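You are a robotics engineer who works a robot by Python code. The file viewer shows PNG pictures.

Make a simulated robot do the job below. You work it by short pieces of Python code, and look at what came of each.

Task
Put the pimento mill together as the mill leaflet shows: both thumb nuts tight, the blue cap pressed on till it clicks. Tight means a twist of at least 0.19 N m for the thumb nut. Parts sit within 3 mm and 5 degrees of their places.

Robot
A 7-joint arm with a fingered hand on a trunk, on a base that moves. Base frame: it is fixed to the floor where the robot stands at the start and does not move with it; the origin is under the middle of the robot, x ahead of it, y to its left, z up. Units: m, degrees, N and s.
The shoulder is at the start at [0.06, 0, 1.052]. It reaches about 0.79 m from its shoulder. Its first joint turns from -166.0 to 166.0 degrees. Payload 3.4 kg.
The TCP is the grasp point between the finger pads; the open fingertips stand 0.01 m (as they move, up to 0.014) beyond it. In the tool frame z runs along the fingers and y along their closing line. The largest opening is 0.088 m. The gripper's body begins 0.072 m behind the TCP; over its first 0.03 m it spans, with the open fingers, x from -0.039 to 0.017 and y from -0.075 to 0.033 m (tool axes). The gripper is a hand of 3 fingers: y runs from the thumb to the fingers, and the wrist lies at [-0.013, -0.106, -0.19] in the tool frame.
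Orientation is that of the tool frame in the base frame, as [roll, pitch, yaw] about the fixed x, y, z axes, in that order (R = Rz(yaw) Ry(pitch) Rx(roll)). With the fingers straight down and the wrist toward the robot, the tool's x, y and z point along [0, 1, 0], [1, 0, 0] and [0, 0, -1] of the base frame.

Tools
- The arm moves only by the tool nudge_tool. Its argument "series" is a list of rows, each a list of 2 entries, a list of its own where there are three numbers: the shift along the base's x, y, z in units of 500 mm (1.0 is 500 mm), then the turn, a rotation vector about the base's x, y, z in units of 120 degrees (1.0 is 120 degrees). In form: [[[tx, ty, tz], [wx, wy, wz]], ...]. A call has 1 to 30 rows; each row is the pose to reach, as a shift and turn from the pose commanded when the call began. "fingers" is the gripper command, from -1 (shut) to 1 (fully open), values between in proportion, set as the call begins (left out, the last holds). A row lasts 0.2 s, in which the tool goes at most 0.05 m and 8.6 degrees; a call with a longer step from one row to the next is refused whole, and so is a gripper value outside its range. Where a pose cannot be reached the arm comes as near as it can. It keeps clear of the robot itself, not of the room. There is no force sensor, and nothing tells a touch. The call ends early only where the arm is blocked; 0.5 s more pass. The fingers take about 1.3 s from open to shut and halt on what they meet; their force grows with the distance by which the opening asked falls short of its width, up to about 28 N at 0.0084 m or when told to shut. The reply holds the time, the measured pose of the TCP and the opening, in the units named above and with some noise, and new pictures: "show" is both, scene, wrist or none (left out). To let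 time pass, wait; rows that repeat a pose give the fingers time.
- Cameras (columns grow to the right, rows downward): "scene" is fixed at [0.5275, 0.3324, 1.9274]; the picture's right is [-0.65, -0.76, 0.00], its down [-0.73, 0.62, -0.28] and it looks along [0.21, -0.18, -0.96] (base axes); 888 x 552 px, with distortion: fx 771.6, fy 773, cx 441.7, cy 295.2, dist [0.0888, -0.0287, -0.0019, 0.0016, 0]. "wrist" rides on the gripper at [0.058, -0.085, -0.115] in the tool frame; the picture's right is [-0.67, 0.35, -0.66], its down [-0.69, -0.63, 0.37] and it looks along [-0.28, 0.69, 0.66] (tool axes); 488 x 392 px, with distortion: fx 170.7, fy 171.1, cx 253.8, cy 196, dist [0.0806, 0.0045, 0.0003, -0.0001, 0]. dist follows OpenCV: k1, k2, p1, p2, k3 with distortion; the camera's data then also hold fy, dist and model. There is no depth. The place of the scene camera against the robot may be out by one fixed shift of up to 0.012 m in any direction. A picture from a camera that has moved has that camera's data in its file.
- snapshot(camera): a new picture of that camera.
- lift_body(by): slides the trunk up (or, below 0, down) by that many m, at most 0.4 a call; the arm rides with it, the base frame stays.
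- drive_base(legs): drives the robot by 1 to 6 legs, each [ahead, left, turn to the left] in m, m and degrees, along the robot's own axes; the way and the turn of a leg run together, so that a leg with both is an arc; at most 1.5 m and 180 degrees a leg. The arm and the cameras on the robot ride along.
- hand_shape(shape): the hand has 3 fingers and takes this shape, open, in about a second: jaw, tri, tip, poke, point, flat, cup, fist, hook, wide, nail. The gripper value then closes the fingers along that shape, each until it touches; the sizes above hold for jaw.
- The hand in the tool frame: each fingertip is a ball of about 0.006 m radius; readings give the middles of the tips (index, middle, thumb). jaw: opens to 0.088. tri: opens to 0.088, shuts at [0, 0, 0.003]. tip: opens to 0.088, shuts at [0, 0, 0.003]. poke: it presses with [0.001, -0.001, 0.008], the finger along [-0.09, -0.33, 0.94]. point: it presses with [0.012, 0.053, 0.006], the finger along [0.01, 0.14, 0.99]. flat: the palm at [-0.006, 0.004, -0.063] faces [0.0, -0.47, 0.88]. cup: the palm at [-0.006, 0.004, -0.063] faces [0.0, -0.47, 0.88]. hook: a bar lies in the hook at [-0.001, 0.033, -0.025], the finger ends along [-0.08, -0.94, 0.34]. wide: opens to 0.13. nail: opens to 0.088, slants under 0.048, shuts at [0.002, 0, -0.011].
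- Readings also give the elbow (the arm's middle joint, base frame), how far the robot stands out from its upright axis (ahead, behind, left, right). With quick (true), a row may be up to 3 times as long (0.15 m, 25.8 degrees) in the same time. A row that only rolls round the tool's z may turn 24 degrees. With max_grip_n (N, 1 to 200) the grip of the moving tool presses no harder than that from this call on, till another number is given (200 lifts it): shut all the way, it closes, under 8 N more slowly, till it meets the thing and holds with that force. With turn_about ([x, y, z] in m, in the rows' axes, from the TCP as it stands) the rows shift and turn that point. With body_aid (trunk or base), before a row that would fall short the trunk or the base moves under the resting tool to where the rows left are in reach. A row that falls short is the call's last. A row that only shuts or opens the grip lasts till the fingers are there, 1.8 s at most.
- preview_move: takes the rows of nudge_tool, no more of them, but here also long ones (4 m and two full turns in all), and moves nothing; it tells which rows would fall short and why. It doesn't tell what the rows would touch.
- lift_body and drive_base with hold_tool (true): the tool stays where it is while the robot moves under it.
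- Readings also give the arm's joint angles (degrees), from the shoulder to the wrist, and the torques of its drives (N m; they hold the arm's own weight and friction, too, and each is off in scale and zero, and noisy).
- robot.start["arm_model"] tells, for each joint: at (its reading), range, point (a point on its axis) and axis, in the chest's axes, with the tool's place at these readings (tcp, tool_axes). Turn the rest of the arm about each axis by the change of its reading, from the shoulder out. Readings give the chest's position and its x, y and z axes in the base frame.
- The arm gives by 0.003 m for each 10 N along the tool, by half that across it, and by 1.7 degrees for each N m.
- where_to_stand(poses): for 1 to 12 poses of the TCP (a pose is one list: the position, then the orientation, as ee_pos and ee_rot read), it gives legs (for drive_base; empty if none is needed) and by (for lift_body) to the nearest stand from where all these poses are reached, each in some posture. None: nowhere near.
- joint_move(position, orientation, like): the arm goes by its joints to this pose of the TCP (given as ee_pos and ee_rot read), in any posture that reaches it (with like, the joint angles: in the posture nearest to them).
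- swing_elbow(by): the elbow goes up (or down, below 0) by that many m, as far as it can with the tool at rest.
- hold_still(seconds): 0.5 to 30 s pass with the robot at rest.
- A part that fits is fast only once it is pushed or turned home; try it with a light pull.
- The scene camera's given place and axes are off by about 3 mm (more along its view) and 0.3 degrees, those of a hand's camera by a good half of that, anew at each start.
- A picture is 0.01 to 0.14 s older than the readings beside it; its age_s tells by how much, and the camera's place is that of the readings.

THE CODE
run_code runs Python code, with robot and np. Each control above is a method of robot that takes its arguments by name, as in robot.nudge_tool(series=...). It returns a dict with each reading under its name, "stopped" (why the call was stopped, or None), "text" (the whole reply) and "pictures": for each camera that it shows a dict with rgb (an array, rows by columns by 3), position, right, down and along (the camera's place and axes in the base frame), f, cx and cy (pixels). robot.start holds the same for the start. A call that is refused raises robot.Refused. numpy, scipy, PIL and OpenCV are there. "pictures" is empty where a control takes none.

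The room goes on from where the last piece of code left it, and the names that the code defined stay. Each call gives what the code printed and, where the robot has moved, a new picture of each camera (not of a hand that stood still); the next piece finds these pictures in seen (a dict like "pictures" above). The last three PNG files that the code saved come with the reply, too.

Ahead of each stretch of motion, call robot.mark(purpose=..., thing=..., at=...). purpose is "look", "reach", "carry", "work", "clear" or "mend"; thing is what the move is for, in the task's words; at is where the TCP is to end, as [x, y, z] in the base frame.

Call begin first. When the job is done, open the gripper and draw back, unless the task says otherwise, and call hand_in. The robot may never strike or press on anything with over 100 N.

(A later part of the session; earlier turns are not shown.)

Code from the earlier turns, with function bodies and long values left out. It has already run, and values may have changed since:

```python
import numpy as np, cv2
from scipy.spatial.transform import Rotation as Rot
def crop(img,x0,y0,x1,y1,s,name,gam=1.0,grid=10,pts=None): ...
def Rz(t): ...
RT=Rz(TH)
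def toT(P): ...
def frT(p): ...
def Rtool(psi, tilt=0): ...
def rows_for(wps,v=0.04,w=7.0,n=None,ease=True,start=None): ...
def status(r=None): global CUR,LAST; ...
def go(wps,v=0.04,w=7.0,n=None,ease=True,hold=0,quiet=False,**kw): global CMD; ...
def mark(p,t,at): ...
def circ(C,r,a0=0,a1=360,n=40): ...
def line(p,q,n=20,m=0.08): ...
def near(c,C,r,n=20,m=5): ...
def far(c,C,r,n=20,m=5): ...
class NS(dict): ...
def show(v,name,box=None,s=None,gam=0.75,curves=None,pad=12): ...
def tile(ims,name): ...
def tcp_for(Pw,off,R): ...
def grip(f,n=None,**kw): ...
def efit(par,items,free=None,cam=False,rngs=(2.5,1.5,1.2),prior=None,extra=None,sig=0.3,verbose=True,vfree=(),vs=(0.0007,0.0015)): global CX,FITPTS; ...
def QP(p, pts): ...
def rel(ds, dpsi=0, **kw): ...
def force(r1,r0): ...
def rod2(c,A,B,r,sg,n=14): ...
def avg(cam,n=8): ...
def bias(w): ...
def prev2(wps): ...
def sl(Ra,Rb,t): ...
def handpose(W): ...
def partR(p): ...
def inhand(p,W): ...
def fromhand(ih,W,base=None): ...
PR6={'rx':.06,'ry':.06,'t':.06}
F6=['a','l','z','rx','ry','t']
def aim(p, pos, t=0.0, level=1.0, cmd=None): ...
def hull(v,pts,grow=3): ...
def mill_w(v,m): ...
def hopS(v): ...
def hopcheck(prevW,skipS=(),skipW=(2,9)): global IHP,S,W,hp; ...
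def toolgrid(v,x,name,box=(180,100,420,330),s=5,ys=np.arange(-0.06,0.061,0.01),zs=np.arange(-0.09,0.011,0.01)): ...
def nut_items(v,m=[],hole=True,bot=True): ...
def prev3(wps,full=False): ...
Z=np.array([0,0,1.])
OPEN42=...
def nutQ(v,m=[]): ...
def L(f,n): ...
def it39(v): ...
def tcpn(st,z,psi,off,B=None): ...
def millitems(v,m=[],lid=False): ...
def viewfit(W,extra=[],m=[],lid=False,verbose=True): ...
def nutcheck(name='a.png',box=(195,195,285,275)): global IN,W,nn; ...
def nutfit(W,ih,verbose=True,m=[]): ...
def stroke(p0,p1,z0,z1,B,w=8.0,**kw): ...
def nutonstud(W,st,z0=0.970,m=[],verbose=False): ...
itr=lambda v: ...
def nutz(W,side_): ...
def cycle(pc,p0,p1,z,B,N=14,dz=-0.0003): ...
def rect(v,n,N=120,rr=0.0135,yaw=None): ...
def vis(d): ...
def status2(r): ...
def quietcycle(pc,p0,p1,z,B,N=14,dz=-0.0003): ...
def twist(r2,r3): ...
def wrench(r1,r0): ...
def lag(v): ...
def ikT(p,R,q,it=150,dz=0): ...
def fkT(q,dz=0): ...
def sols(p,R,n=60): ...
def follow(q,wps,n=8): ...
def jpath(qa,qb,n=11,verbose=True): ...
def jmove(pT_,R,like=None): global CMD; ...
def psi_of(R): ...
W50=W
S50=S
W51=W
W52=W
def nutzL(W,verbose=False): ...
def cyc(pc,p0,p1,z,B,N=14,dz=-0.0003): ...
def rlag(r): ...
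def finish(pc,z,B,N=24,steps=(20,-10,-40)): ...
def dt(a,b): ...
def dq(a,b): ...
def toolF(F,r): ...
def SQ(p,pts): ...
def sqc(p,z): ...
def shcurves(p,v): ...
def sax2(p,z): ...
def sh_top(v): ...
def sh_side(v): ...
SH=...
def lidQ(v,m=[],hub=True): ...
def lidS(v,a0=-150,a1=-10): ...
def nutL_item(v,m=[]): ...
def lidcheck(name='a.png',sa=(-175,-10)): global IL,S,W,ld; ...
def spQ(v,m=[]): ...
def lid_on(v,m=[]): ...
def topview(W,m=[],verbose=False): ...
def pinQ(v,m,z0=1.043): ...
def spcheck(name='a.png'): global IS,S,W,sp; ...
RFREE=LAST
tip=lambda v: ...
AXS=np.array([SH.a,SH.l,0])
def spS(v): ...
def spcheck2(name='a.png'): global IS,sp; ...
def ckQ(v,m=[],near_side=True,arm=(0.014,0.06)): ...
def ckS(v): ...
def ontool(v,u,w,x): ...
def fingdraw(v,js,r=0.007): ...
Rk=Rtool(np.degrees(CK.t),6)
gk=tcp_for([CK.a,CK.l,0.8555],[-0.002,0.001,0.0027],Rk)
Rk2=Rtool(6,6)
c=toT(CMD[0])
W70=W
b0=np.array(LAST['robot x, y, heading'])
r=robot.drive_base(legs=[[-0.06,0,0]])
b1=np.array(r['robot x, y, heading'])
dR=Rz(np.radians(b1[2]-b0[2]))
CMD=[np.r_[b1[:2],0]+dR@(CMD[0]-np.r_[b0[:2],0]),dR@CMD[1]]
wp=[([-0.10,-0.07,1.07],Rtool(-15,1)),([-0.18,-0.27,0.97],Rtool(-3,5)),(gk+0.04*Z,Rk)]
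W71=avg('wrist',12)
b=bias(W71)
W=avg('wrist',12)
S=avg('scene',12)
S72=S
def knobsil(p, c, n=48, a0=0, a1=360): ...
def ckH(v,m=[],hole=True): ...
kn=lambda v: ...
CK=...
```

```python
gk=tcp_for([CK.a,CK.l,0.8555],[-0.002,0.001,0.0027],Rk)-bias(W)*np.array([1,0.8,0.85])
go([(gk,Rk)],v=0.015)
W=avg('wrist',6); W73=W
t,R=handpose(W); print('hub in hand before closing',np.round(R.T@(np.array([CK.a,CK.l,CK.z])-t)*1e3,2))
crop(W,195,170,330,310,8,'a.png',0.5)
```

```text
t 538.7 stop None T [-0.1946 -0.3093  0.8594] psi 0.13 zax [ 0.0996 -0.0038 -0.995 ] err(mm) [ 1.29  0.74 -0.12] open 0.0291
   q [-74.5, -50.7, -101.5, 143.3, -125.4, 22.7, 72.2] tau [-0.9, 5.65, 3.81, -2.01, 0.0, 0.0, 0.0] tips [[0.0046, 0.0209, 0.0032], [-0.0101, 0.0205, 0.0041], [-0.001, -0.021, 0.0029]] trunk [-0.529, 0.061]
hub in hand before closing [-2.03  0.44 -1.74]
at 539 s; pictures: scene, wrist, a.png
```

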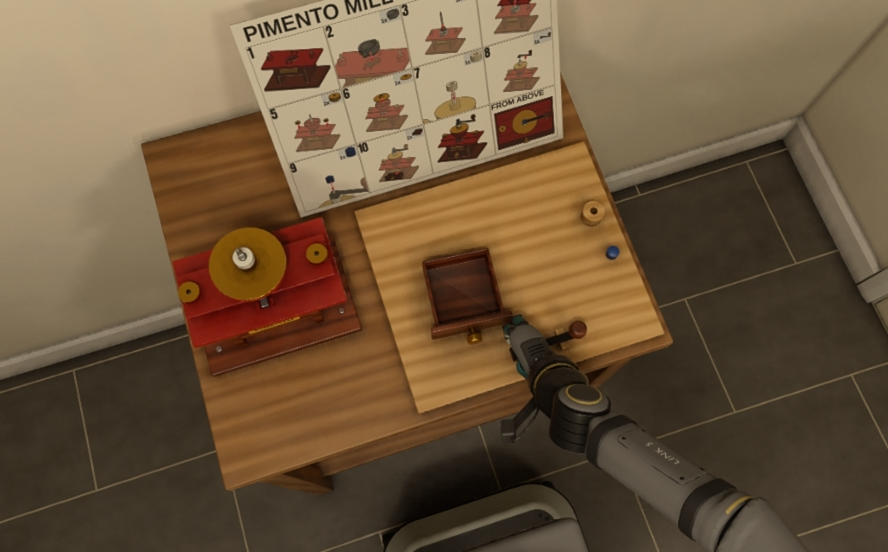

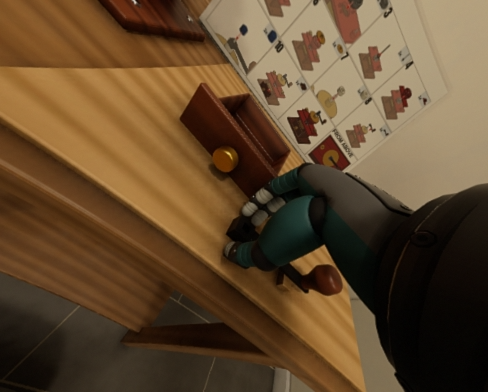

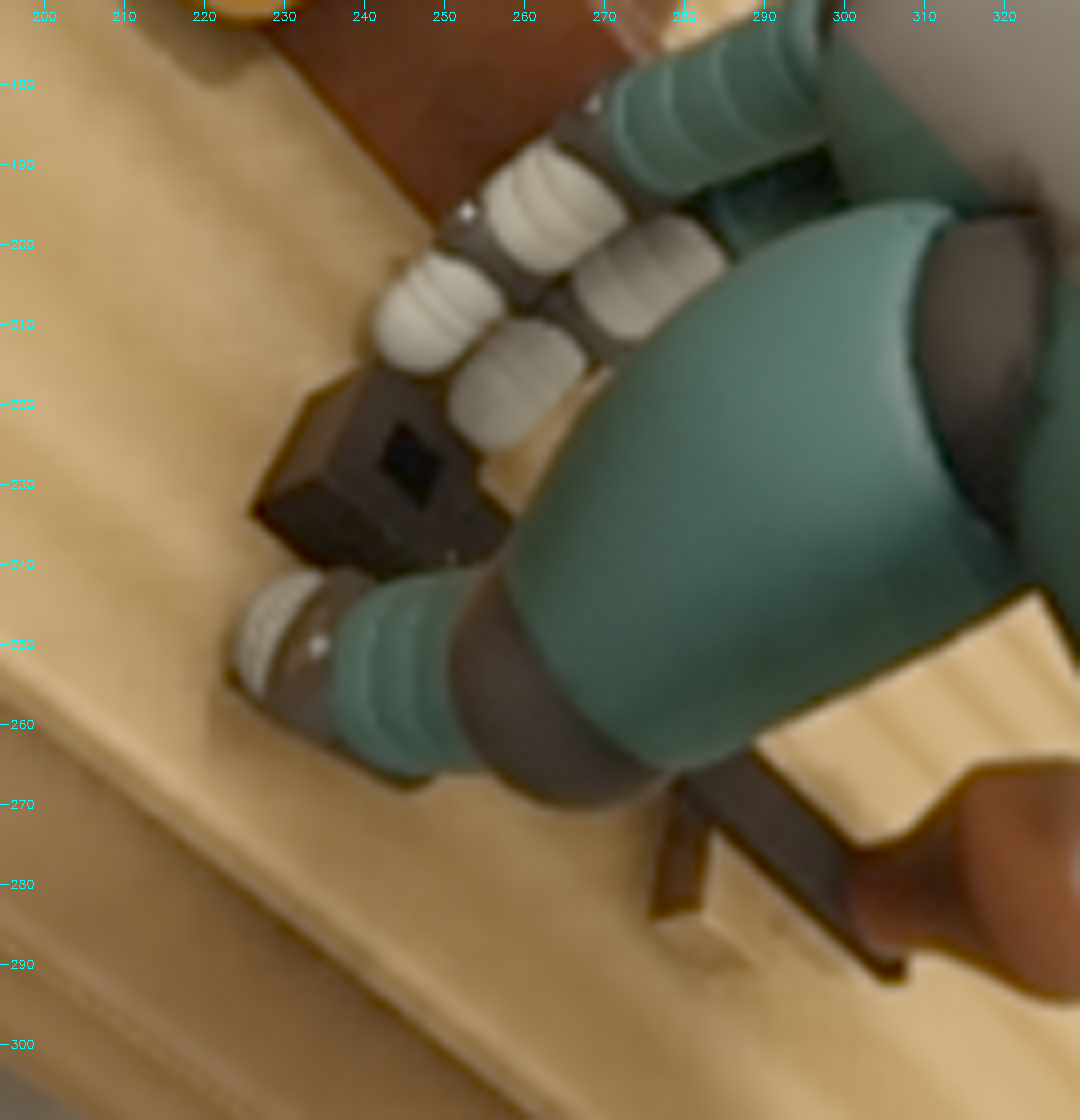

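```python
grip(-1,14)
W=avg('wrist',8); W74=W
CKM=np.array([[226,250],[228,238],[234,232],[242,231.5],[248,233],[256,233],[258,229],[252,228],[247,222],[241,221],[236,217],[237,208],[246,198],[262,182],[300,155],[488,150],[488,392],[380,392],[324,246],[280,266],[266,270],[245,262]],float)
W['mask']=[CKM]; W['d']=np.zeros(6)
ck=efit(CK,ckH(W),free=['a','l','z','t'],prior={'z':0.0005,'t':0.05},rngs=(3,2,1.2)); IK=inhand(ck,W); print(IK[0]*1e3)
a=show(W,None,(215,200,355,305),6,0.5)
mark('carry','crank',AXS+1.039*Z)
rel([[-0.001,0,0.012]],v=0.006)
W=avg('wrist',8); W75=W; W['mask']=[CKM]; W['d']=np.zeros(6)
ck=efit(fromhand(IK,W,CK),ckH(W),free=F6,prior={'a':0.001,'l':0.001,'z':0.001,**PR6},rngs=(5,3,1.5,1.2)); IK=inhand(ck,W); print(IK[0]*1e3,np.degrees([ck.rx,ck.ry,ck.t]))
tile([a,show(W,None,(215,200,355,305),6,0.5)],'a12.png')
```

```text
t 540.0 stop None T [-0.1952 -0.3087  0.8592] psi 0.10 zax [ 0.1003 -0.0041 -0.995 ] err(mm) [ 0.7   1.37 -0.34] open 0.0146
   q [-74.6, -50.7, -101.6, 143.3, -125.4, 22.7, 72.2] tau [-0.36, 5.23, 4.27, -2.24, -0.13, 0.0, 0.05] tips [[0.0054, 0.0125, 0.0038], [-0.01, 0.014, 0.0036], [0.0001, -0.0151, 0.0016]] trunk [-0.529, 0.061]
cost 2.6 a=-0.1967(0.27) l=-0.3102(0.16) z=0.8614(0.21) t=0.0199(2.59)
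res 1:2/-0.13/0.06 2:8/-0.01/0.05 3:1/0.03/0.00 4:7/0.06/0.03 5:2/-0.26/0.04 6:8/-0.01/0.03 7:20/0.07/0.14 8:5/0.19/0.18 9:2/-0.00/0.17 10:4/0.00/0.12 11:5/0.04/0.06
[-1.5475 -1.3182 -2.295 ]
t 541.1 stop None T [-0.1961 -0.3095  0.8704] psi 0.11 zax [ 0.1002 -0.0049 -0.995 ] err(mm) [ 0.8   0.6  -1.11] open 0.0138
   q [-72.6, -47.4, -98.8, 143.7, -121.4, 20.5, 71.1] tau [0.27, 5.87, 5.12, -2.44, -0.01, -0.2, 0.0] tips [[0.0065, 0.0119, 0.0027], [-0.0084, 0.0121, 0.0045], [-0.0003, -0.014, 0.003]] trunk [-0.529, 0.061]
   moved(mm) [-0.91 -0.77 11.23]
cost 31.2 a=-0.1979(0.49) l=-0.3100(0.24) z=0.8736(0.58) rx=0.0301(6.22) ry=0.0343(10.91) t=-0.0133(6.23)
res 1:2/-0.77/0.16 2:8/-0.13/0.06 3:2/0.19/0.10 4:7/0.12/0.57 5:3/-0.00/0.06 6:1/-0.45/0.00 7:18/0.32/0.60 8:5/0.95/0.06 9:3/-0.18/0.55 10:4/-0.21/0.10 11:5/0.38/0.23
[-0.5661 -1.4632 -3.3536] [ 1.7264  1.9667 -0.7609]
at 541 s; pictures: scene, wrist, a12.png
```

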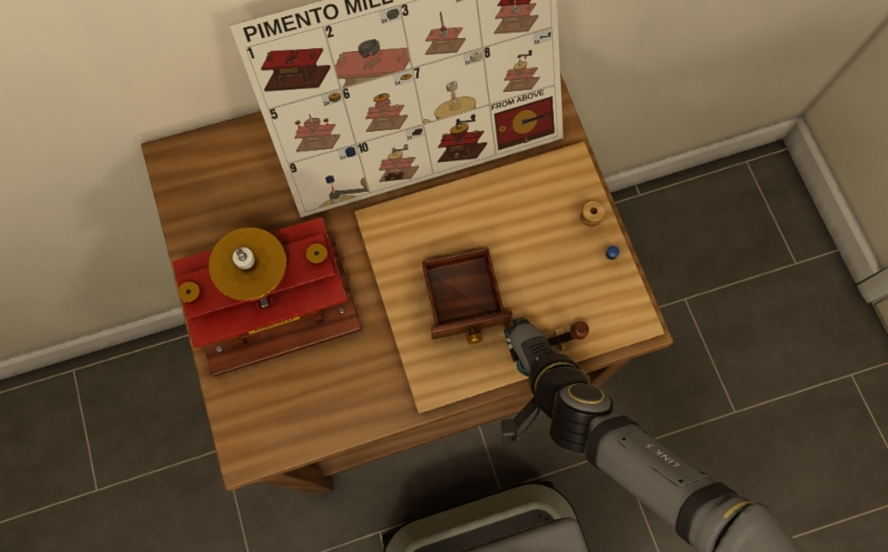

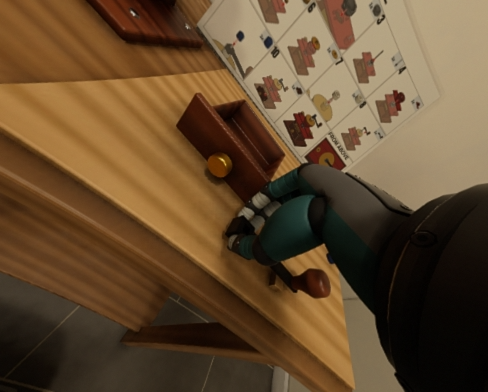

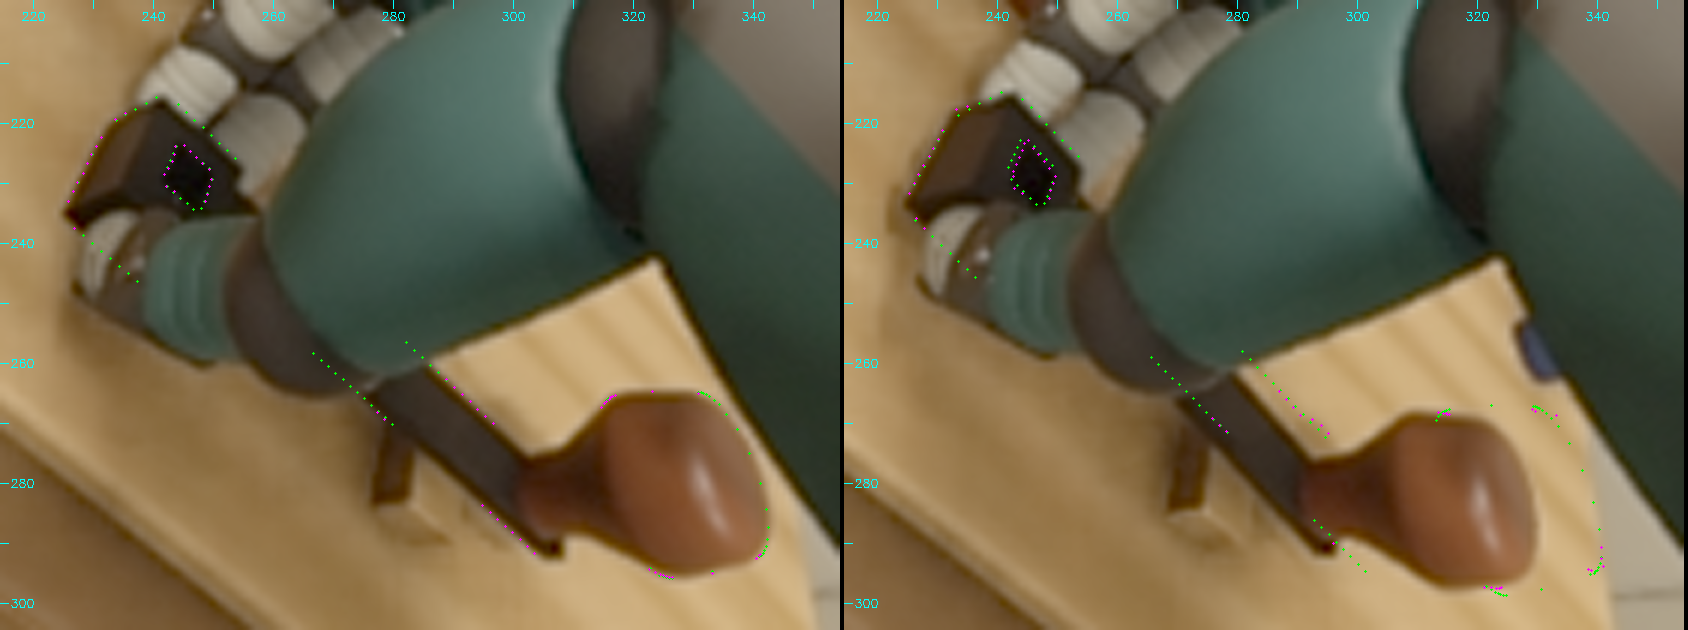

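```python
c0=fromhand(inhand(efit(CK,ckH(W74),free=['a','l','z','t'],prior={'z':0.0005,'t':0.05},rngs=(3,2,1.2),verbose=False),W74),W,CK); c0['rx']=0.14
ck=efit(c0,ckH(W),free=F6,prior={'a':0.001,'l':0.001,'z':0.001,**PR6},rngs=(4,3,1.5,1.2)); IK=inhand(ck,W); print(IK[0]*1e3,np.degrees([ck.rx,ck.ry,ck.t]))
print('arm underside at the block',QP(ck,[[0,-0.066,ck.az-ck.at]]),'was',QP(CK,[[0,-0.066,ck.az-ck.at]]))
show(W,'a.png',(215,200,355,305),9,0.5)
```

```text
cost 10.9 a=-0.1975(0.47) l=-0.3113(0.22) z=0.8725(0.54) rx=0.1416(5.40) ry=-0.0237(7.82) t=0.0259(4.99)
res 1:2/-0.17/0.03 2:8/0.07/0.06 3:2/-0.01/0.08 4:6/0.04/0.01 5:2/-0.16/0.03 6:8/-0.08/0.05 7:36/0.04/0.36 8:5/0.05/0.07 9:2/0.04/0.12 10:3/0.05/0.05 11:5/0.09/0.09
[-1.8145 -1.2301 -2.1746] [ 8.1146 -1.3551  1.4843]
arm underside at the block [[-0.1956 -0.3761  0.8595]] was [[-0.1941 -0.3773  0.8575]]
at 541 s; pictures: a.png
```

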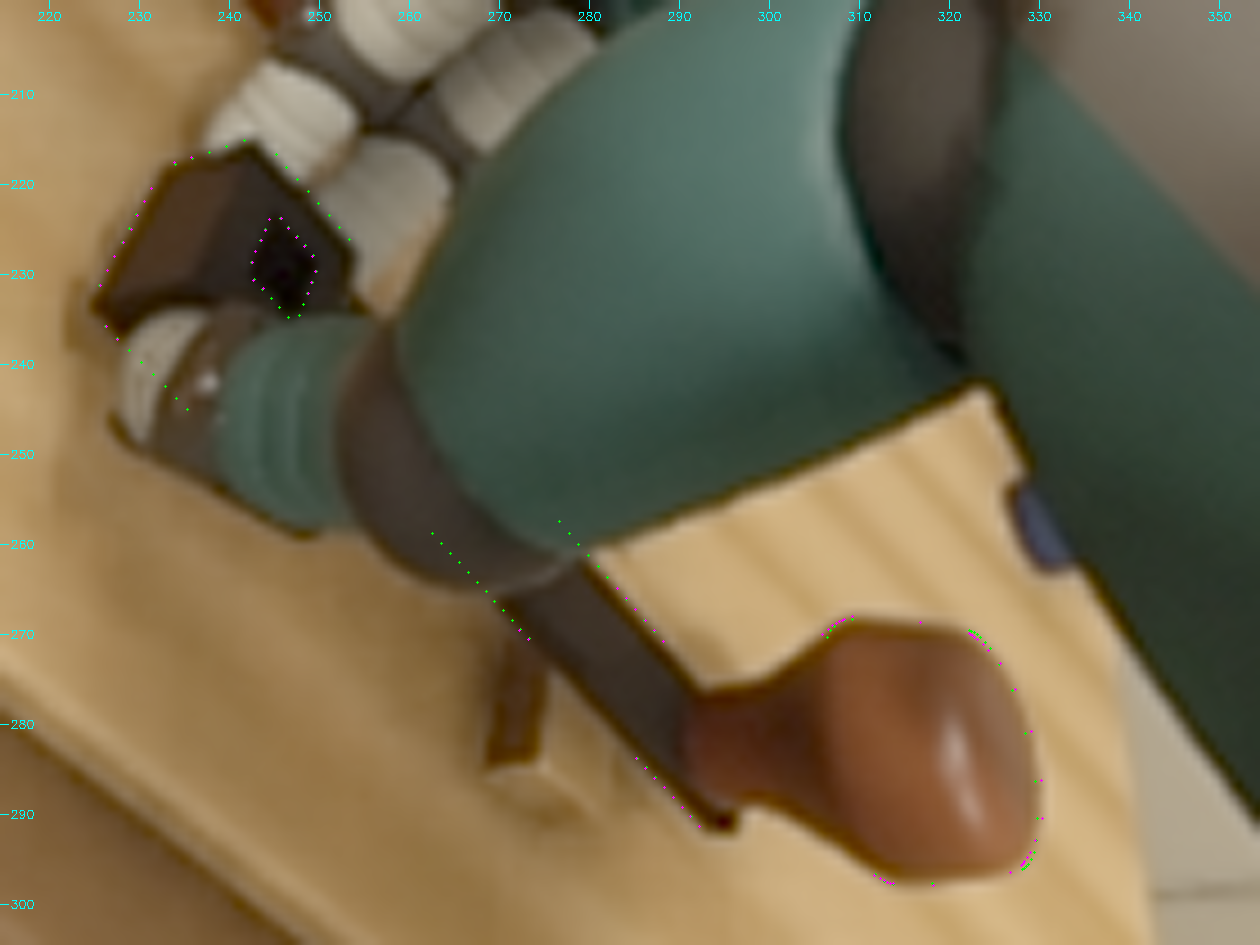

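```python
p1,R1=aim(ck,[ck.a-0.002,ck.l,0.895],ck.t,level=1.0)
go([(p1,R1)],v=0.008,w=3)
def ckfit(W,S=None,rng=(4,3,1.5,1.2),verbose=True,m=[],hole=True,sitems=None):
    global ck,IK
    it=ckH(W,m,hole)+(sitems or [])
    ck=efit(fromhand(IK,W,CK),it,free=F6,prior={'a':0.001,'l':0.001,'z':0.001,**PR6},rngs=rng,verbose=verbose); IK=inhand(ck,W)
    print('in hand',np.round(IK[0]*1e3,2),np.round(np.degrees(Rot.from_matrix(IK[1]@np.diag([1,1,1.])).as_euler('xyz')),1),'world deg',np.round(np.degrees([ck.rx,ck.ry,ck.t]),1))
W=avg('wrist',8); W76=W; W['mask']=[CKM]; W['d']=np.zeros(6)
print(np.round(np.degrees(Rot.from_matrix(IK[1]).as_euler('xyz')),1))
ckfit(W)
show(W,'a.png',(215,200,355,305),9,0.5)
```

```text
t 542.5 stop None T [-0.1972 -0.3081  0.8924] psi 0.87 zax [ 0.0798 -0.1432 -0.9865] err(mm) [ 1.77  2.07 -1.48] open 0.0135
   q [-70.7, -38.4, -90.3, 145.6, -116.0, 23.7, 71.3] tau [-0.55, 4.34, 3.96, -3.79, -0.12, -0.12, 0.03] tips [[0.0065, 0.0119, 0.0027], [-0.0084, 0.0121, 0.0045], [0.0008, -0.0149, 0.0031]] trunk [-0.529, 0.061]
[-171.5   -4.2   88.7]
cost 21.3 a=-0.1988(0.51) l=-0.3094(0.33) z=0.8951(0.57) rx=0.0140(6.28) ry=0.0107(14.52) t=-0.0077(6.56)
res 1:1/-0.69/0.00 2:8/-0.12/0.08 3:2/0.28/0.11 4:4/-0.34/0.06 5:2/-0.07/0.50 6:4/0.48/0.63 7:12/0.41/0.49 8:5/0.77/0.09 9:1/-0.22/0.00 10:3/-0.02/0.03 11:5/0.40/0.28
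in hand [-1.59 -1.42 -2.58] [-171.    -5.2   90.6] world deg [ 0.8  0.6 -0.4]
at 543 s; pictures: scene, wrist, a.png
```

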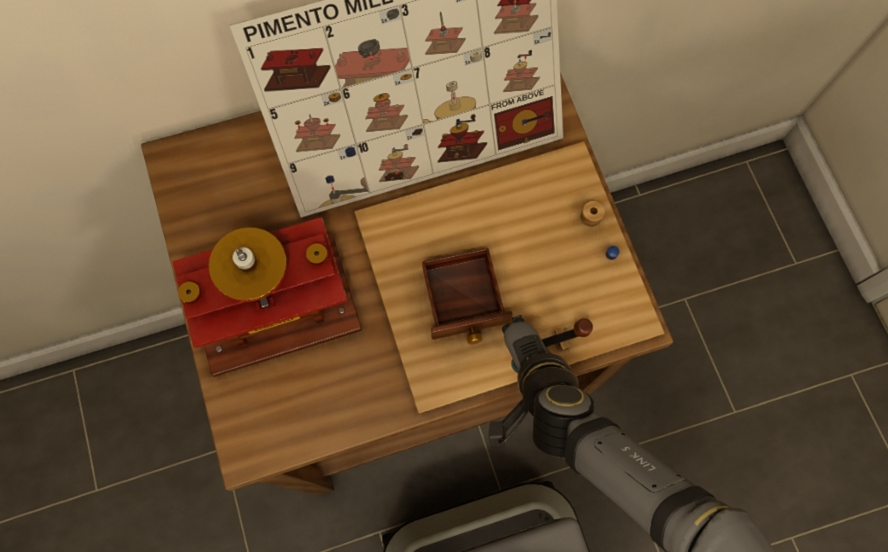

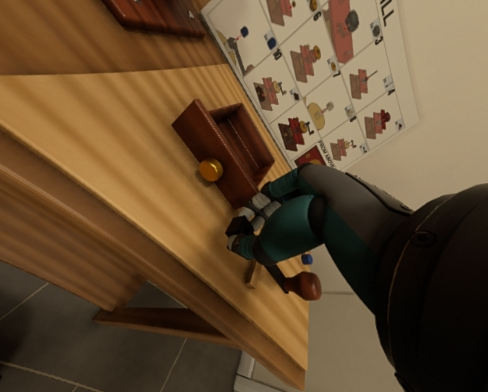

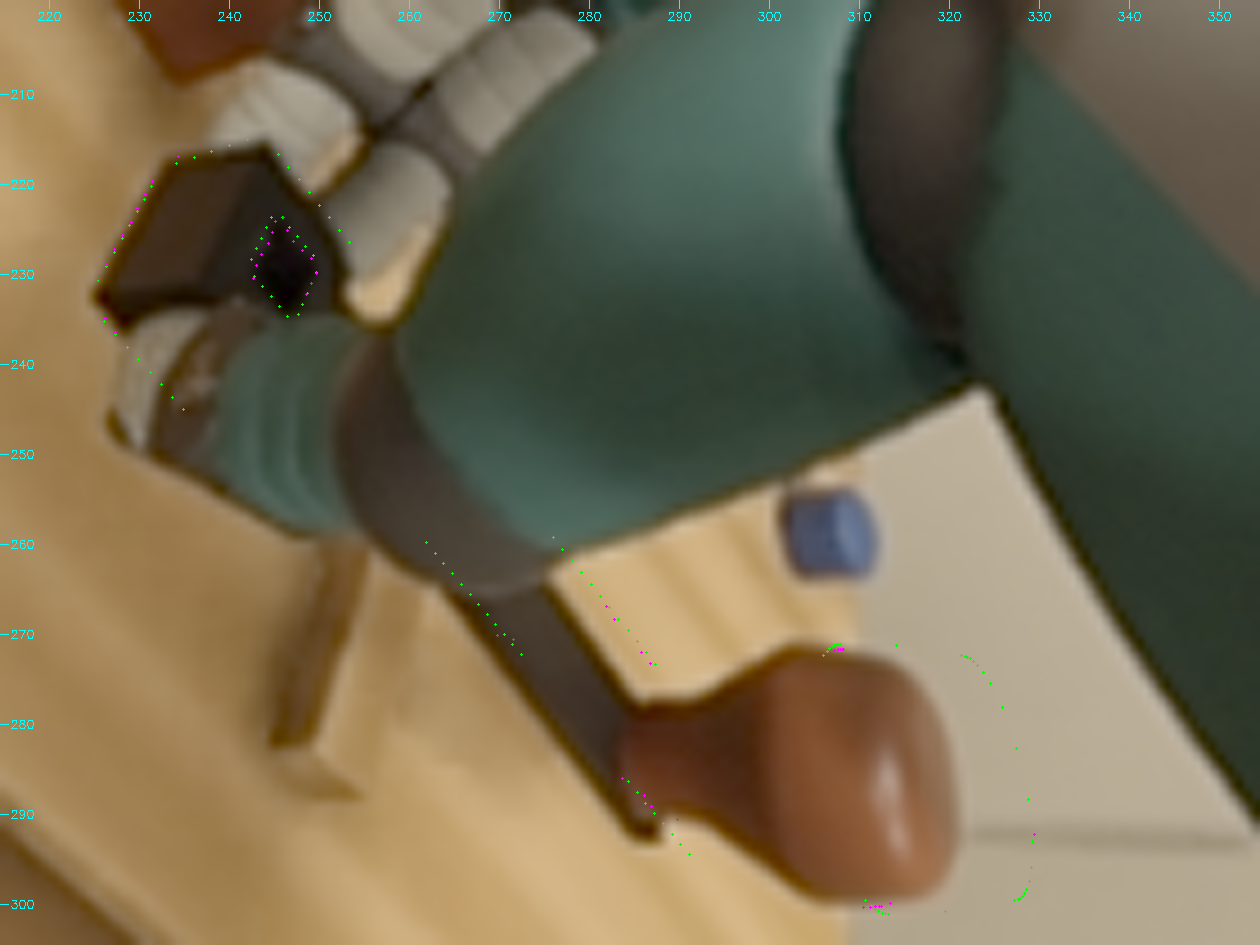

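```python
def cksearch(W,rxs=(0,0.04,0.08,0.12,0.16,-0.04),m=[],hole=True):
    best=None
    for d in rxs:
        c0=fromhand(IK,W,CK); c0['rx']+=d
        q=efit(c0,ckH(W,m,hole),free=F6,prior={'a':0.001,'l':0.001,'z':0.001,**PR6},rngs=(4,2,1.2),verbose=False)
        sc=sum(len(e) for v,mm,e in FITPTS)
        if best is None or sc>best[0]: best=(sc,q)
    return best[1]
ck=cksearch(W76); IK=inhand(ck,W76); ckfit(W76,rng=(1.5,1.2))
W=avg('wrist',8); W['mask']=[CKM]; W['d']=np.zeros(6); ckfit(W,rng=(3,1.5,1.2))
show(W,'a.png',(215,200,355,305),9,0.5)
```

```text
cost 13.0 a=-0.1984(0.47) l=-0.3103(0.31) z=0.8943(0.53) rx=0.1057(5.05) ry=-0.0049(9.02) t=0.0138(4.97)
res 1:1/-0.28/0.00 2:8/0.03/0.06 3:3/0.06/0.10 4:5/0.06/0.03 5:2/-0.20/0.04 6:8/-0.06/0.03 7:36/0.12/0.41 8:5/0.09/0.09 9:1/-0.06/0.00 10:3/0.02/0.04 11:5/0.18/0.21
in hand [-2.44 -1.17 -1.7 ] [-165.6   -4.1   89.5] world deg [ 6.1 -0.3  0.8]
cost 12.7 a=-0.1983(0.47) l=-0.3104(0.31) z=0.8941(0.53) rx=0.1038(5.06) ry=-0.0045(9.02) t=0.0122(4.98)
res 1:1/-0.30/0.00 2:8/0.03/0.06 3:3/0.04/0.10 4:5/0.06/0.03 5:2/-0.20/0.04 6:8/-0.06/0.03 7:36/0.11/0.41 8:5/0.06/0.14 9:1/0.03/0.00 10:3/-0.03/0.05 11:5/0.16/0.14
in hand [-2.51 -1.02 -1.47] [-165.8   -4.2   89.6] world deg [ 5.9 -0.3  0.7]
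at 543 s; pictures: a.png
```

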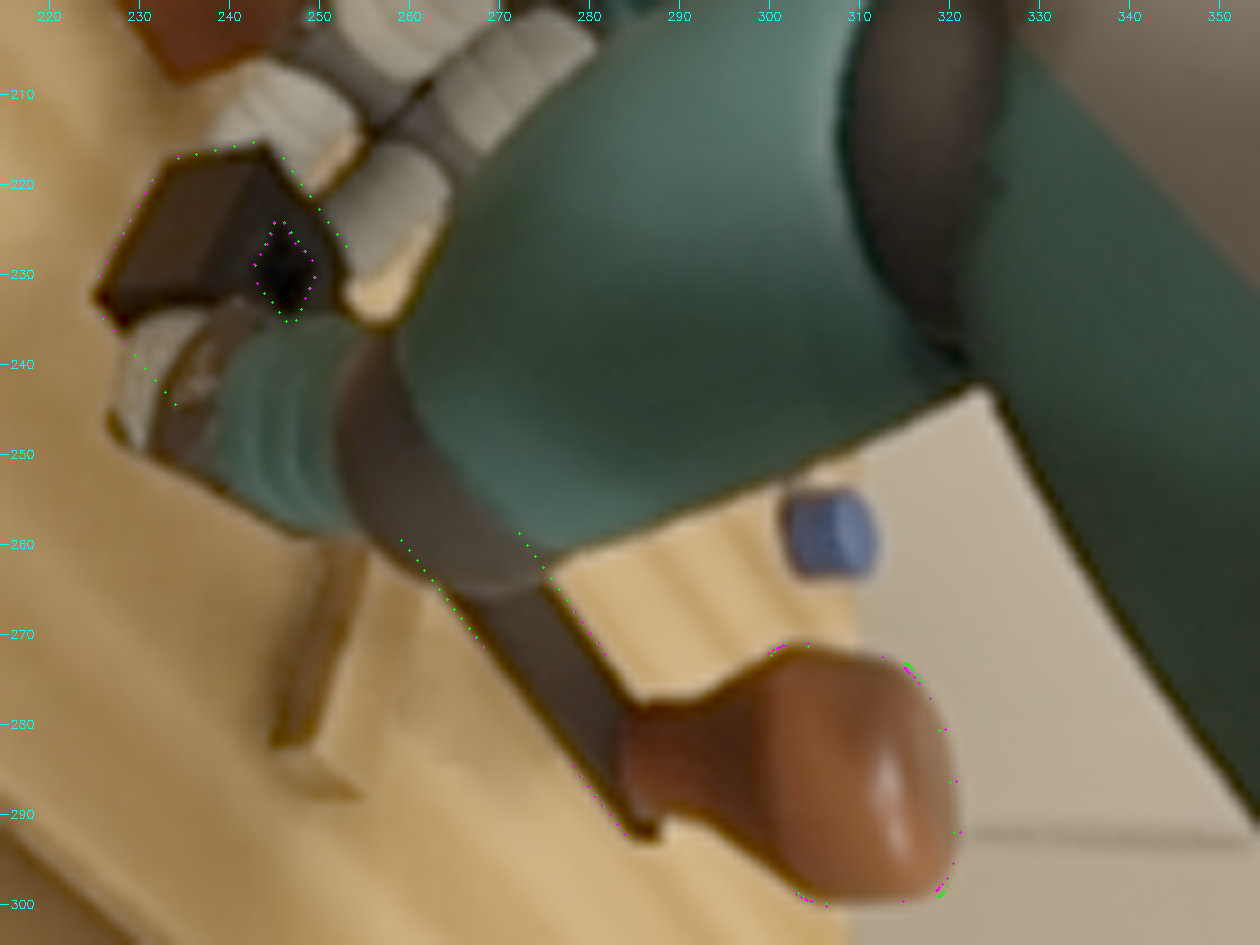

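```python
r=robot.hold_still(seconds=1.0); status(r)
W=avg('wrist',8); W['mask']=[CKM]; W['d']=np.zeros(6); ck=cksearch(W,(0,0.04,0.08)); IK=inhand(ck,W); ckfit(W,rng=(1.5,1.2))
show(W,'a.png',(215,200,355,305),9,0.5)
```

```text
t 543.5 stop None T [-0.197  -0.3083  0.8924] psi 0.87 zax [ 0.0794 -0.1435 -0.9865] err(mm) [ 1.9   1.88 -1.49] open 0.0135
   q [-70.8, -38.4, -90.3, 145.6, -115.9, 23.7, 71.3] tau [-0.12, 4.07, 4.13, -3.41, -0.21, -0.02, 0.04] tips [[0.0065, 0.0119, 0.0027], [-0.0084, 0.0121, 0.0045], [0.0008, -0.0149, 0.0031]] trunk [-0.529, 0.061]
cost 12.9 a=-0.1980(0.47) l=-0.3107(0.31) z=0.8939(0.53) rx=0.1001(5.08) ry=-0.0027(8.97) t=0.0101(4.99)
res 1:1/-0.35/0.00 2:8/0.02/0.06 3:3/0.05/0.10 4:5/0.07/0.03 5:2/-0.19/0.05 6:8/-0.07/0.02 7:36/0.11/0.41 8:5/0.14/0.15 9:1/-0.12/0.00 10:3/-0.04/0.05 11:5/0.16/0.12
in hand [-2.59 -0.86 -1.24] [-165.9   -4.3   89.7] world deg [ 5.7 -0.2  0.6]
at 544 s; pictures: scene, wrist, a.png
```

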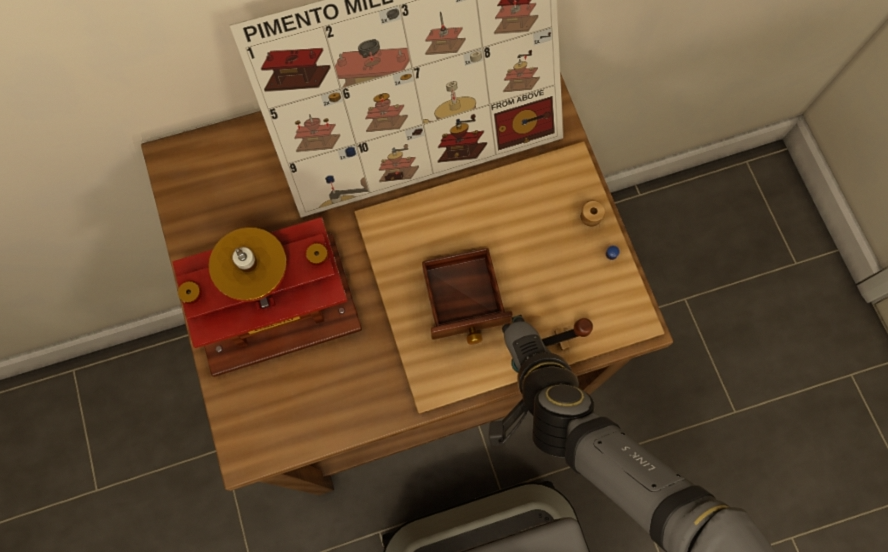

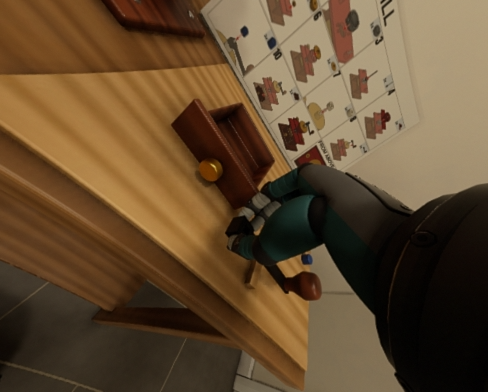

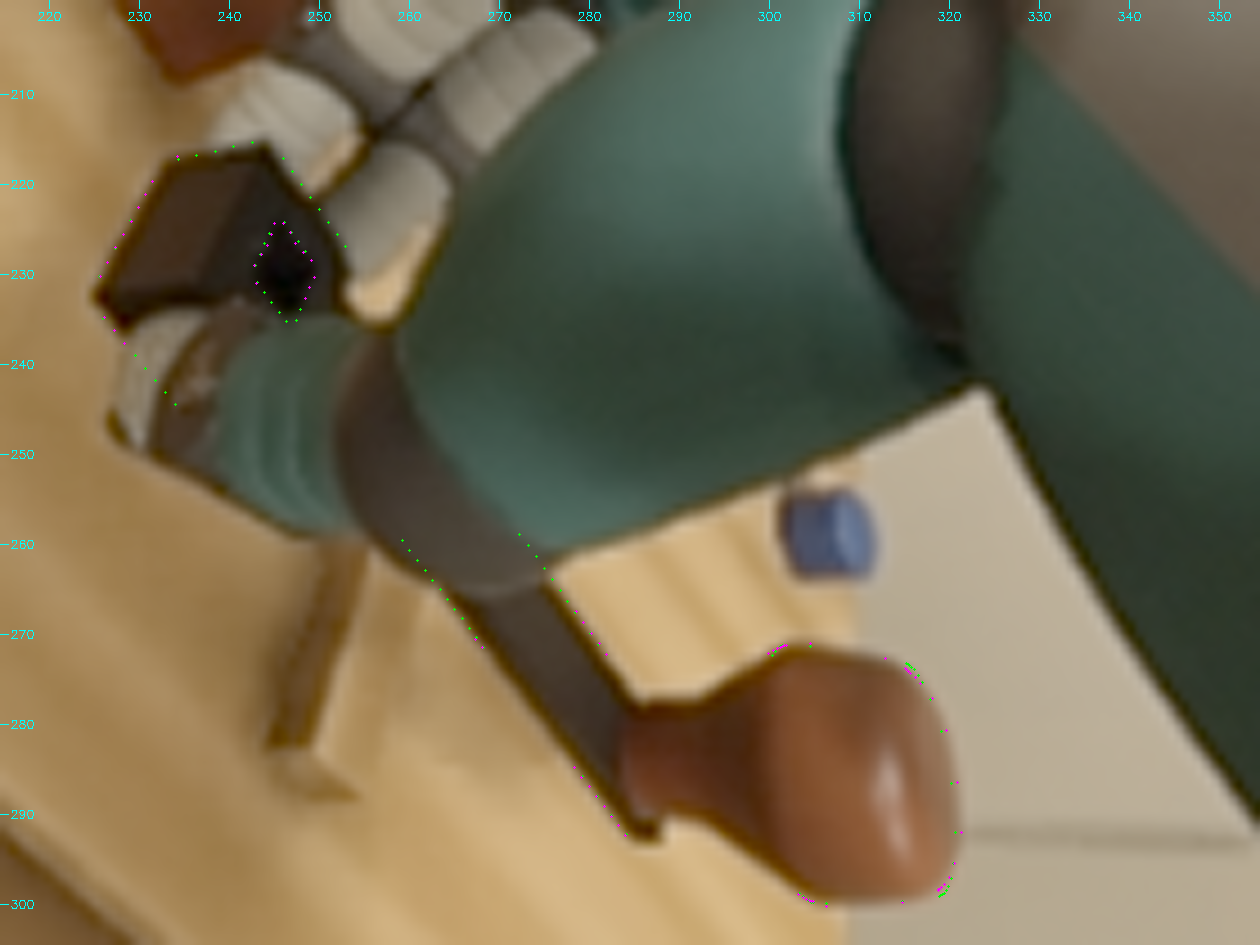

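```python
c=toT(CMD[0]); R0_=CMD[1]
p1,R1=aim(ck,AXS+1.074*Z,SH.t,level=1.0); p1=p1+bias(W)-np.array([0.001,0.001,-0.001])
wp=[(c+[0.003,0.01,0.05],sl(R0_,R1,0.3)),([-0.14,-0.2,1.04],sl(R0_,R1,0.7)),([-0.05,-0.06,1.085],R1),(p1+[-0.006,-0.008,0.008],R1),(p1,R1)]
print(prev3(wp+[(p1-0.034*Z,R1)]),prev2(wp))
def rows_smooth(wps,N):
    # same path as go(), with a long soft start and stop
    wb=[(frT(p),Rtool(R) if np.isscalar(R) else R) for p,R in wps]
    dense=np.array([r[0]+r[1] for r in rows_for(wb,0.04,7,n=300,ease=False)]); dense=np.vstack([np.zeros(6),dense])
    t=np.arange(1,N+1)/N; s=t-np.sin(2*np.pi*t)/(2*np.pi)*0.9; s[-1]=1
    X=np.array([np.interp(s,np.linspace(0,1,len(dense)),dense[:,i]) for i in range(6)]).T
    return [[list(map(float,x[:3])),list(map(float,x[3:]))] for x in X],wb
def gos(wps,N,**kw):
    global CMD
    rows,wb=rows_smooth(wps,N); r=robot.nudge_tool(series=rows,**kw); CMD=[wb[-1][0],wb[-1][1]]; status(r)
    if r['stopped'] or 'short' in r['text']: print(r['text'])
    return r
gos(wp,26)
W=avg('wrist',10); S=avg('scene',10); W77=W; S77=S
crop(W,150,170,350,330,6,'a.png',0.55); crop(S,180,180,360,330,6,'b.png',0.7)
```

```text
every row is in reach (13, 'every row is in reach')
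t 549.8 stop None T [-0.0052  0.0034  1.0721] psi 6.47 zax [ 0.0978 -0.2333 -0.9675] err(mm) [ 1.31  2.17 -1.35] open 0.0135
   q [-61.0, 37.1, -51.6, 70.9, 6.7, 45.8, 11.8] tau [-0.68, -10.91, -3.11, -5.03, -0.28, -0.52, -0.03] tips [[0.0045, 0.0111, 0.003], [-0.01, 0.0124, 0.0037], [0.0001, -0.0145, 0.0032]] trunk [-0.529, 0.061]
at 550 s; pictures: scene, wrist, a.png, b.png
```

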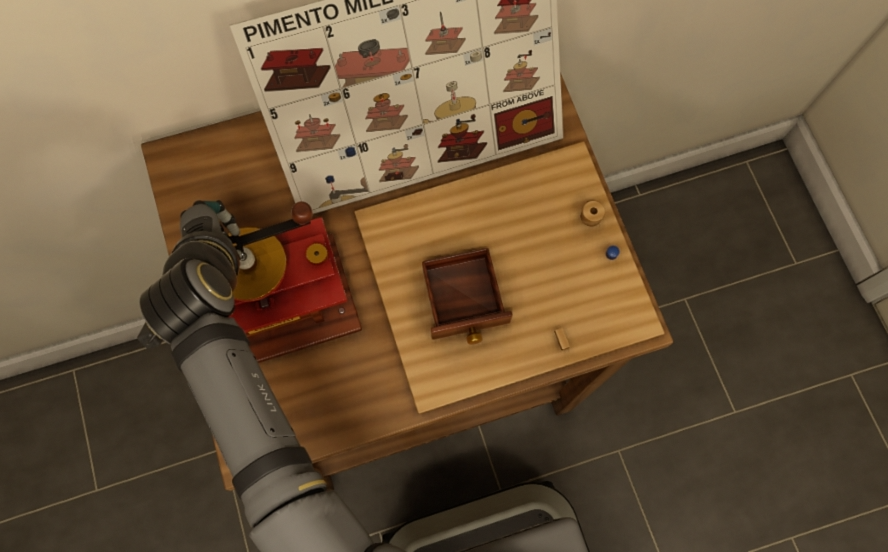

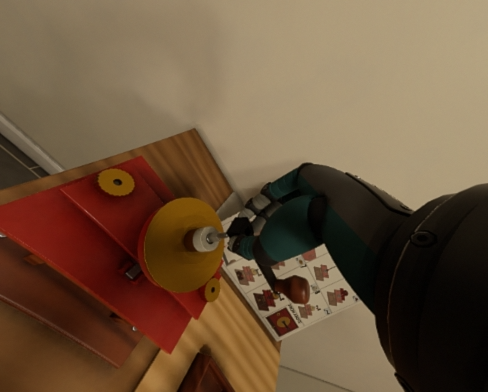

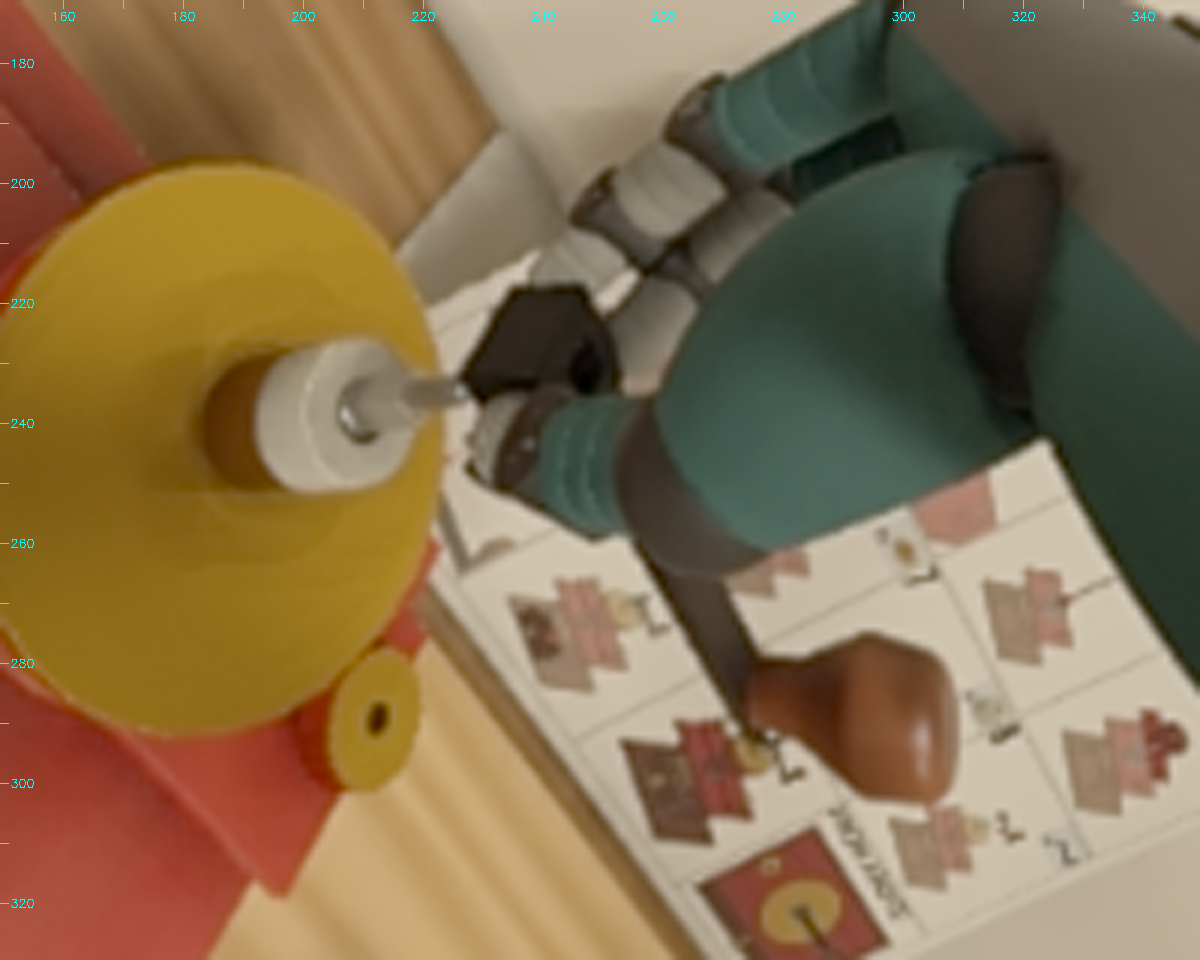

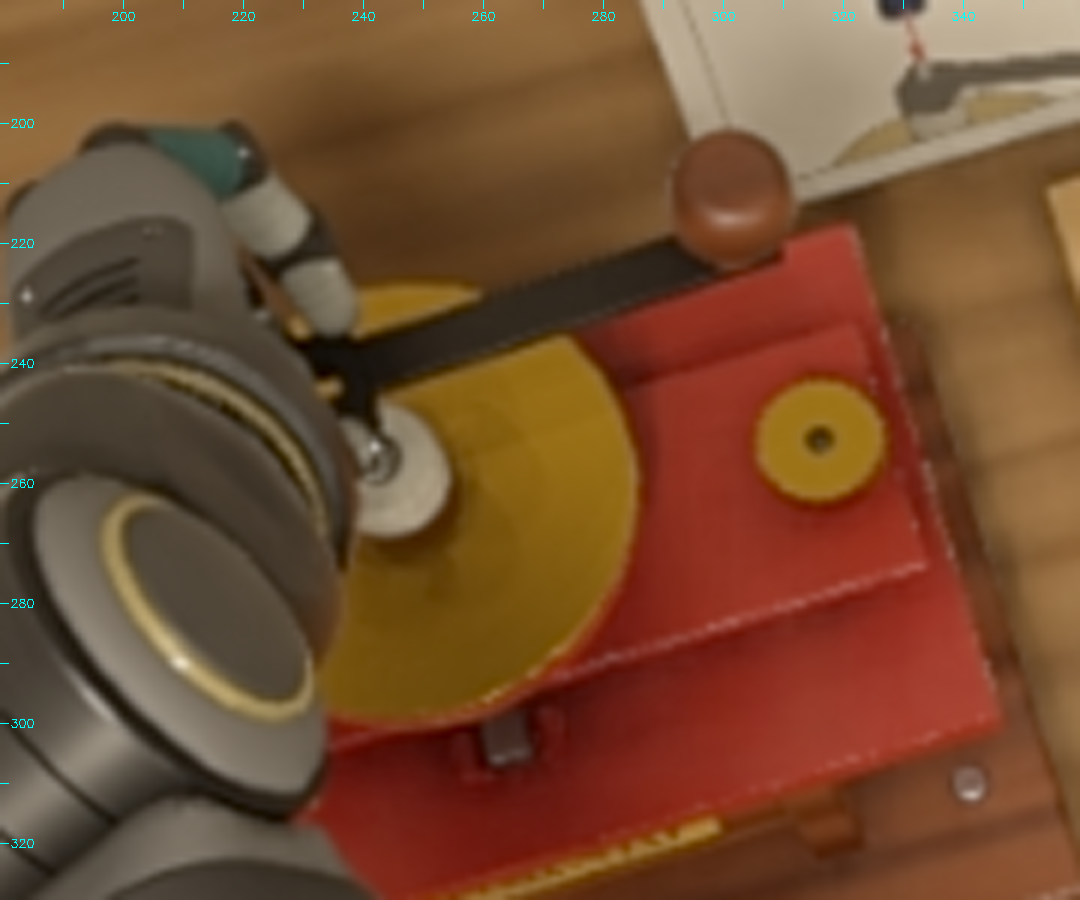

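```python
def ckSc(v):
    def E(f,n=10): return lambda p,c:QP(p,line(*f(p),n,0.1))
    return [(v,E(lambda p:((p.aw,-0.014,p.az),(p.aw,-0.065,p.az)),20),{}),(v,E(lambda p:((-p.aw,-0.014,p.az-p.at),(-p.aw,-0.075,p.az-p.at)),24),{}),(v,lambda p,c:knobsil(p,c,36,-30,210),{'minG':3})]
CKM2=np.array([[226,250],[228,238],[234,232],[242,232],[248,233.5],[256,233],[259,228],[268,216],[262,205],[245,210],[237,214],[237,208],[246,198],[262,182],[300,155],[488,150],[488,392],[380,392],[324,246],[280,266],[266,270],[245,262]],float)
def ckH2(v,hole=True):
    def E(f,n=8): return lambda p,c:QP(p,line(*f(p),n,0.15))
    return ckH(v,hole=hole)+[(v,E(lambda p:((p.hb,p.hb,0),(p.hb,-p.hb,0))),{'w':0.5})]
def ckcheck(name='a.png',rxs=(0,0.05,0.1,0.15,-0.05),hole=True,new=True):
    global W,S,ck,IK
    if new: W=avg('wrist',8); S=avg('scene',8)
    W['mask']=[CKM]; W['d']=np.zeros(6); topview(W)
    W['mask']=[CKM2]
    best=None
    for d in rxs:
        c0=fromhand(IK,W,CK); c0['rx']+=d
        q=efit(c0,ckH2(W,hole)+ckSc(S),free=F6,prior={'a':0.0015,'l':0.0015,'z':0.0015,**PR6},rngs=(4,2,1.2),verbose=False)
        sc=sum(len(e) for v,mm,e in FITPTS)
        if best is None or sc>best[0]: best=(sc,q)
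    ck=efit(best[1],ckH2(W,hole)+ckSc(S),free=F6,prior={'a':0.0015,'l':0.0015,'z':0.0015,**PR6},rngs=(1.5,1.0)); IK=inhand(ck,W)
    print('in hand',np.round(IK[0]*1e3,2),np.round(np.degrees(Rot.from_matrix(IK[1]).as_euler('xyz')),1),'world deg',np.round(np.degrees([ck.rx,ck.ry,ck.t]),1),'bottom-shaft',np.round((QP(ck,[0,0,-ck.hh])-AXS)*1e3,2),'top',np.round((QP(ck,[0,0,0])-AXS)*1e3,2),'bias',np.round(bias(W)*1e3,2),'F',np.round(force(LAST,RFREE)[0],1))
    t,R=handpose(W); print('tips on hub (a,l,z)',[np.round(partR(ck).T@(t+R@np.array(x)-[ck.a,ck.l,ck.z])*1e3,1).tolist() for x in LAST['fingertips']])
    tile([show(W,None,(195,205,320,310),8,0.5),show(S,None,(220,195,330,275),8,0.7)],name)
RFREE=LAST
ckcheck(new=False)
# shaft now: spacer and pin in this view
def shfit(W,S=None):
    q=NS(SH); q.update(spz=1.028,spa=SH.a,spl=SH.l)
    mk=[hull(W,[QP(ck,[[s*ck.hb,t*ck.hb,z] for s in(1,-1) for t in(1,-1) for z in(0,-ck.hh)])],2)]
    it=[(W,lambda p,c,sg=sg:rod2(c,sax2(p,1.0425),sax2(p,p.zp),p.rp,sg,8),{'mask':mk,'ch':(0,0,1)}) for sg in(1,-1)]
    it+=[(W,lambda p,c:circ((p.spa,p.spl,p.spz),0.0053,0,360,20),{'mask':mk,'w':.5}),(W,lambda p,c:far(c,(p.spa,p.spl,p.spz),0.0118,20,0),{'mask':mk,'ch':(0,0,1)}),(W,lambda p,c:near(c,(p.spa,p.spl,p.spz-0.0115),0.0118,20,10),{'ch':(0,0,1)}),
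         (S72,lambda p,c:far(c,(p.spa,p.spl,p.spz),0.0118,20,0),{'ch':(0,0,1)}),(S72,lambda p,c:near(c,(p.spa,p.spl,p.spz-0.0115),0.0118,20,10),{'ch':(0,0,1)})]
    return efit(q,it,free=['a','l','spa','spl','spz'],extra=lambda p,cx:np.array([p.a-p.spa,p.l-p.spl])/0.0004,prior={'spz':0.001},rngs=(2,1.2))
q=shfit(W)
tile([show(W,None,(185,215,240,260),16,0.8),show(S72,None,(225,238,262,275),18,0.9,curves=shcurves(q,S72)[:4]+shcurves(q,S72)[10:11])],'b.png')
```

```text
cost 28.3 a=-0.0057(0.20) l=-0.0011(0.10) z=1.0737(0.19) rx=0.1424(3.01) ry=-0.0316(6.38) t=0.0889(3.28)
res 0:8/-0.12/0.28 1:5/-0.18/0.13 2:8/-0.00/0.11 3:3/0.23/0.07 4:5/0.01/0.02 5:5/-0.26/0.02 6:8/-0.12/0.11 7:36/0.03/0.39 8:5/0.11/0.18 10:2/-0.14/0.02 11:4/-0.14/0.11 12:8/-0.12/0.28 13:20/0.00/0.18 14:24/0.01/0.20 15:35/0.03/0.30
in hand [-4.77 -0.82 -0.21] [-158.    -2.    91.2] world deg [ 8.2 -1.8  5.1] bottom-shaft [   1.14    0.98 1059.89] top [   0.7    -1.   1073.69] bias [ 1.2   2.35 -1.04] F [0. 0. 0.]
tips on hub (a,l,z) [[11.8, 7.8, -6.1], [13.5, -5.9, -1.3], [-13.6, 2.8, -5.3]]
cost 28.3 a=-0.0069(0.44) l=0.0001(0.37) spa=-0.0072(0.15) spl=-0.0005(0.10) spz=1.0278(0.23)
res 0:5/0.24/0.11 1:3/-0.16/0.09 2:15/-0.15/0.52 3:16/-0.18/0.37 4:20/-0.23/0.10 5:19/-0.42/0.18 6:20/-0.08/0.14
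at 550 s; pictures: a.png, b.png
```

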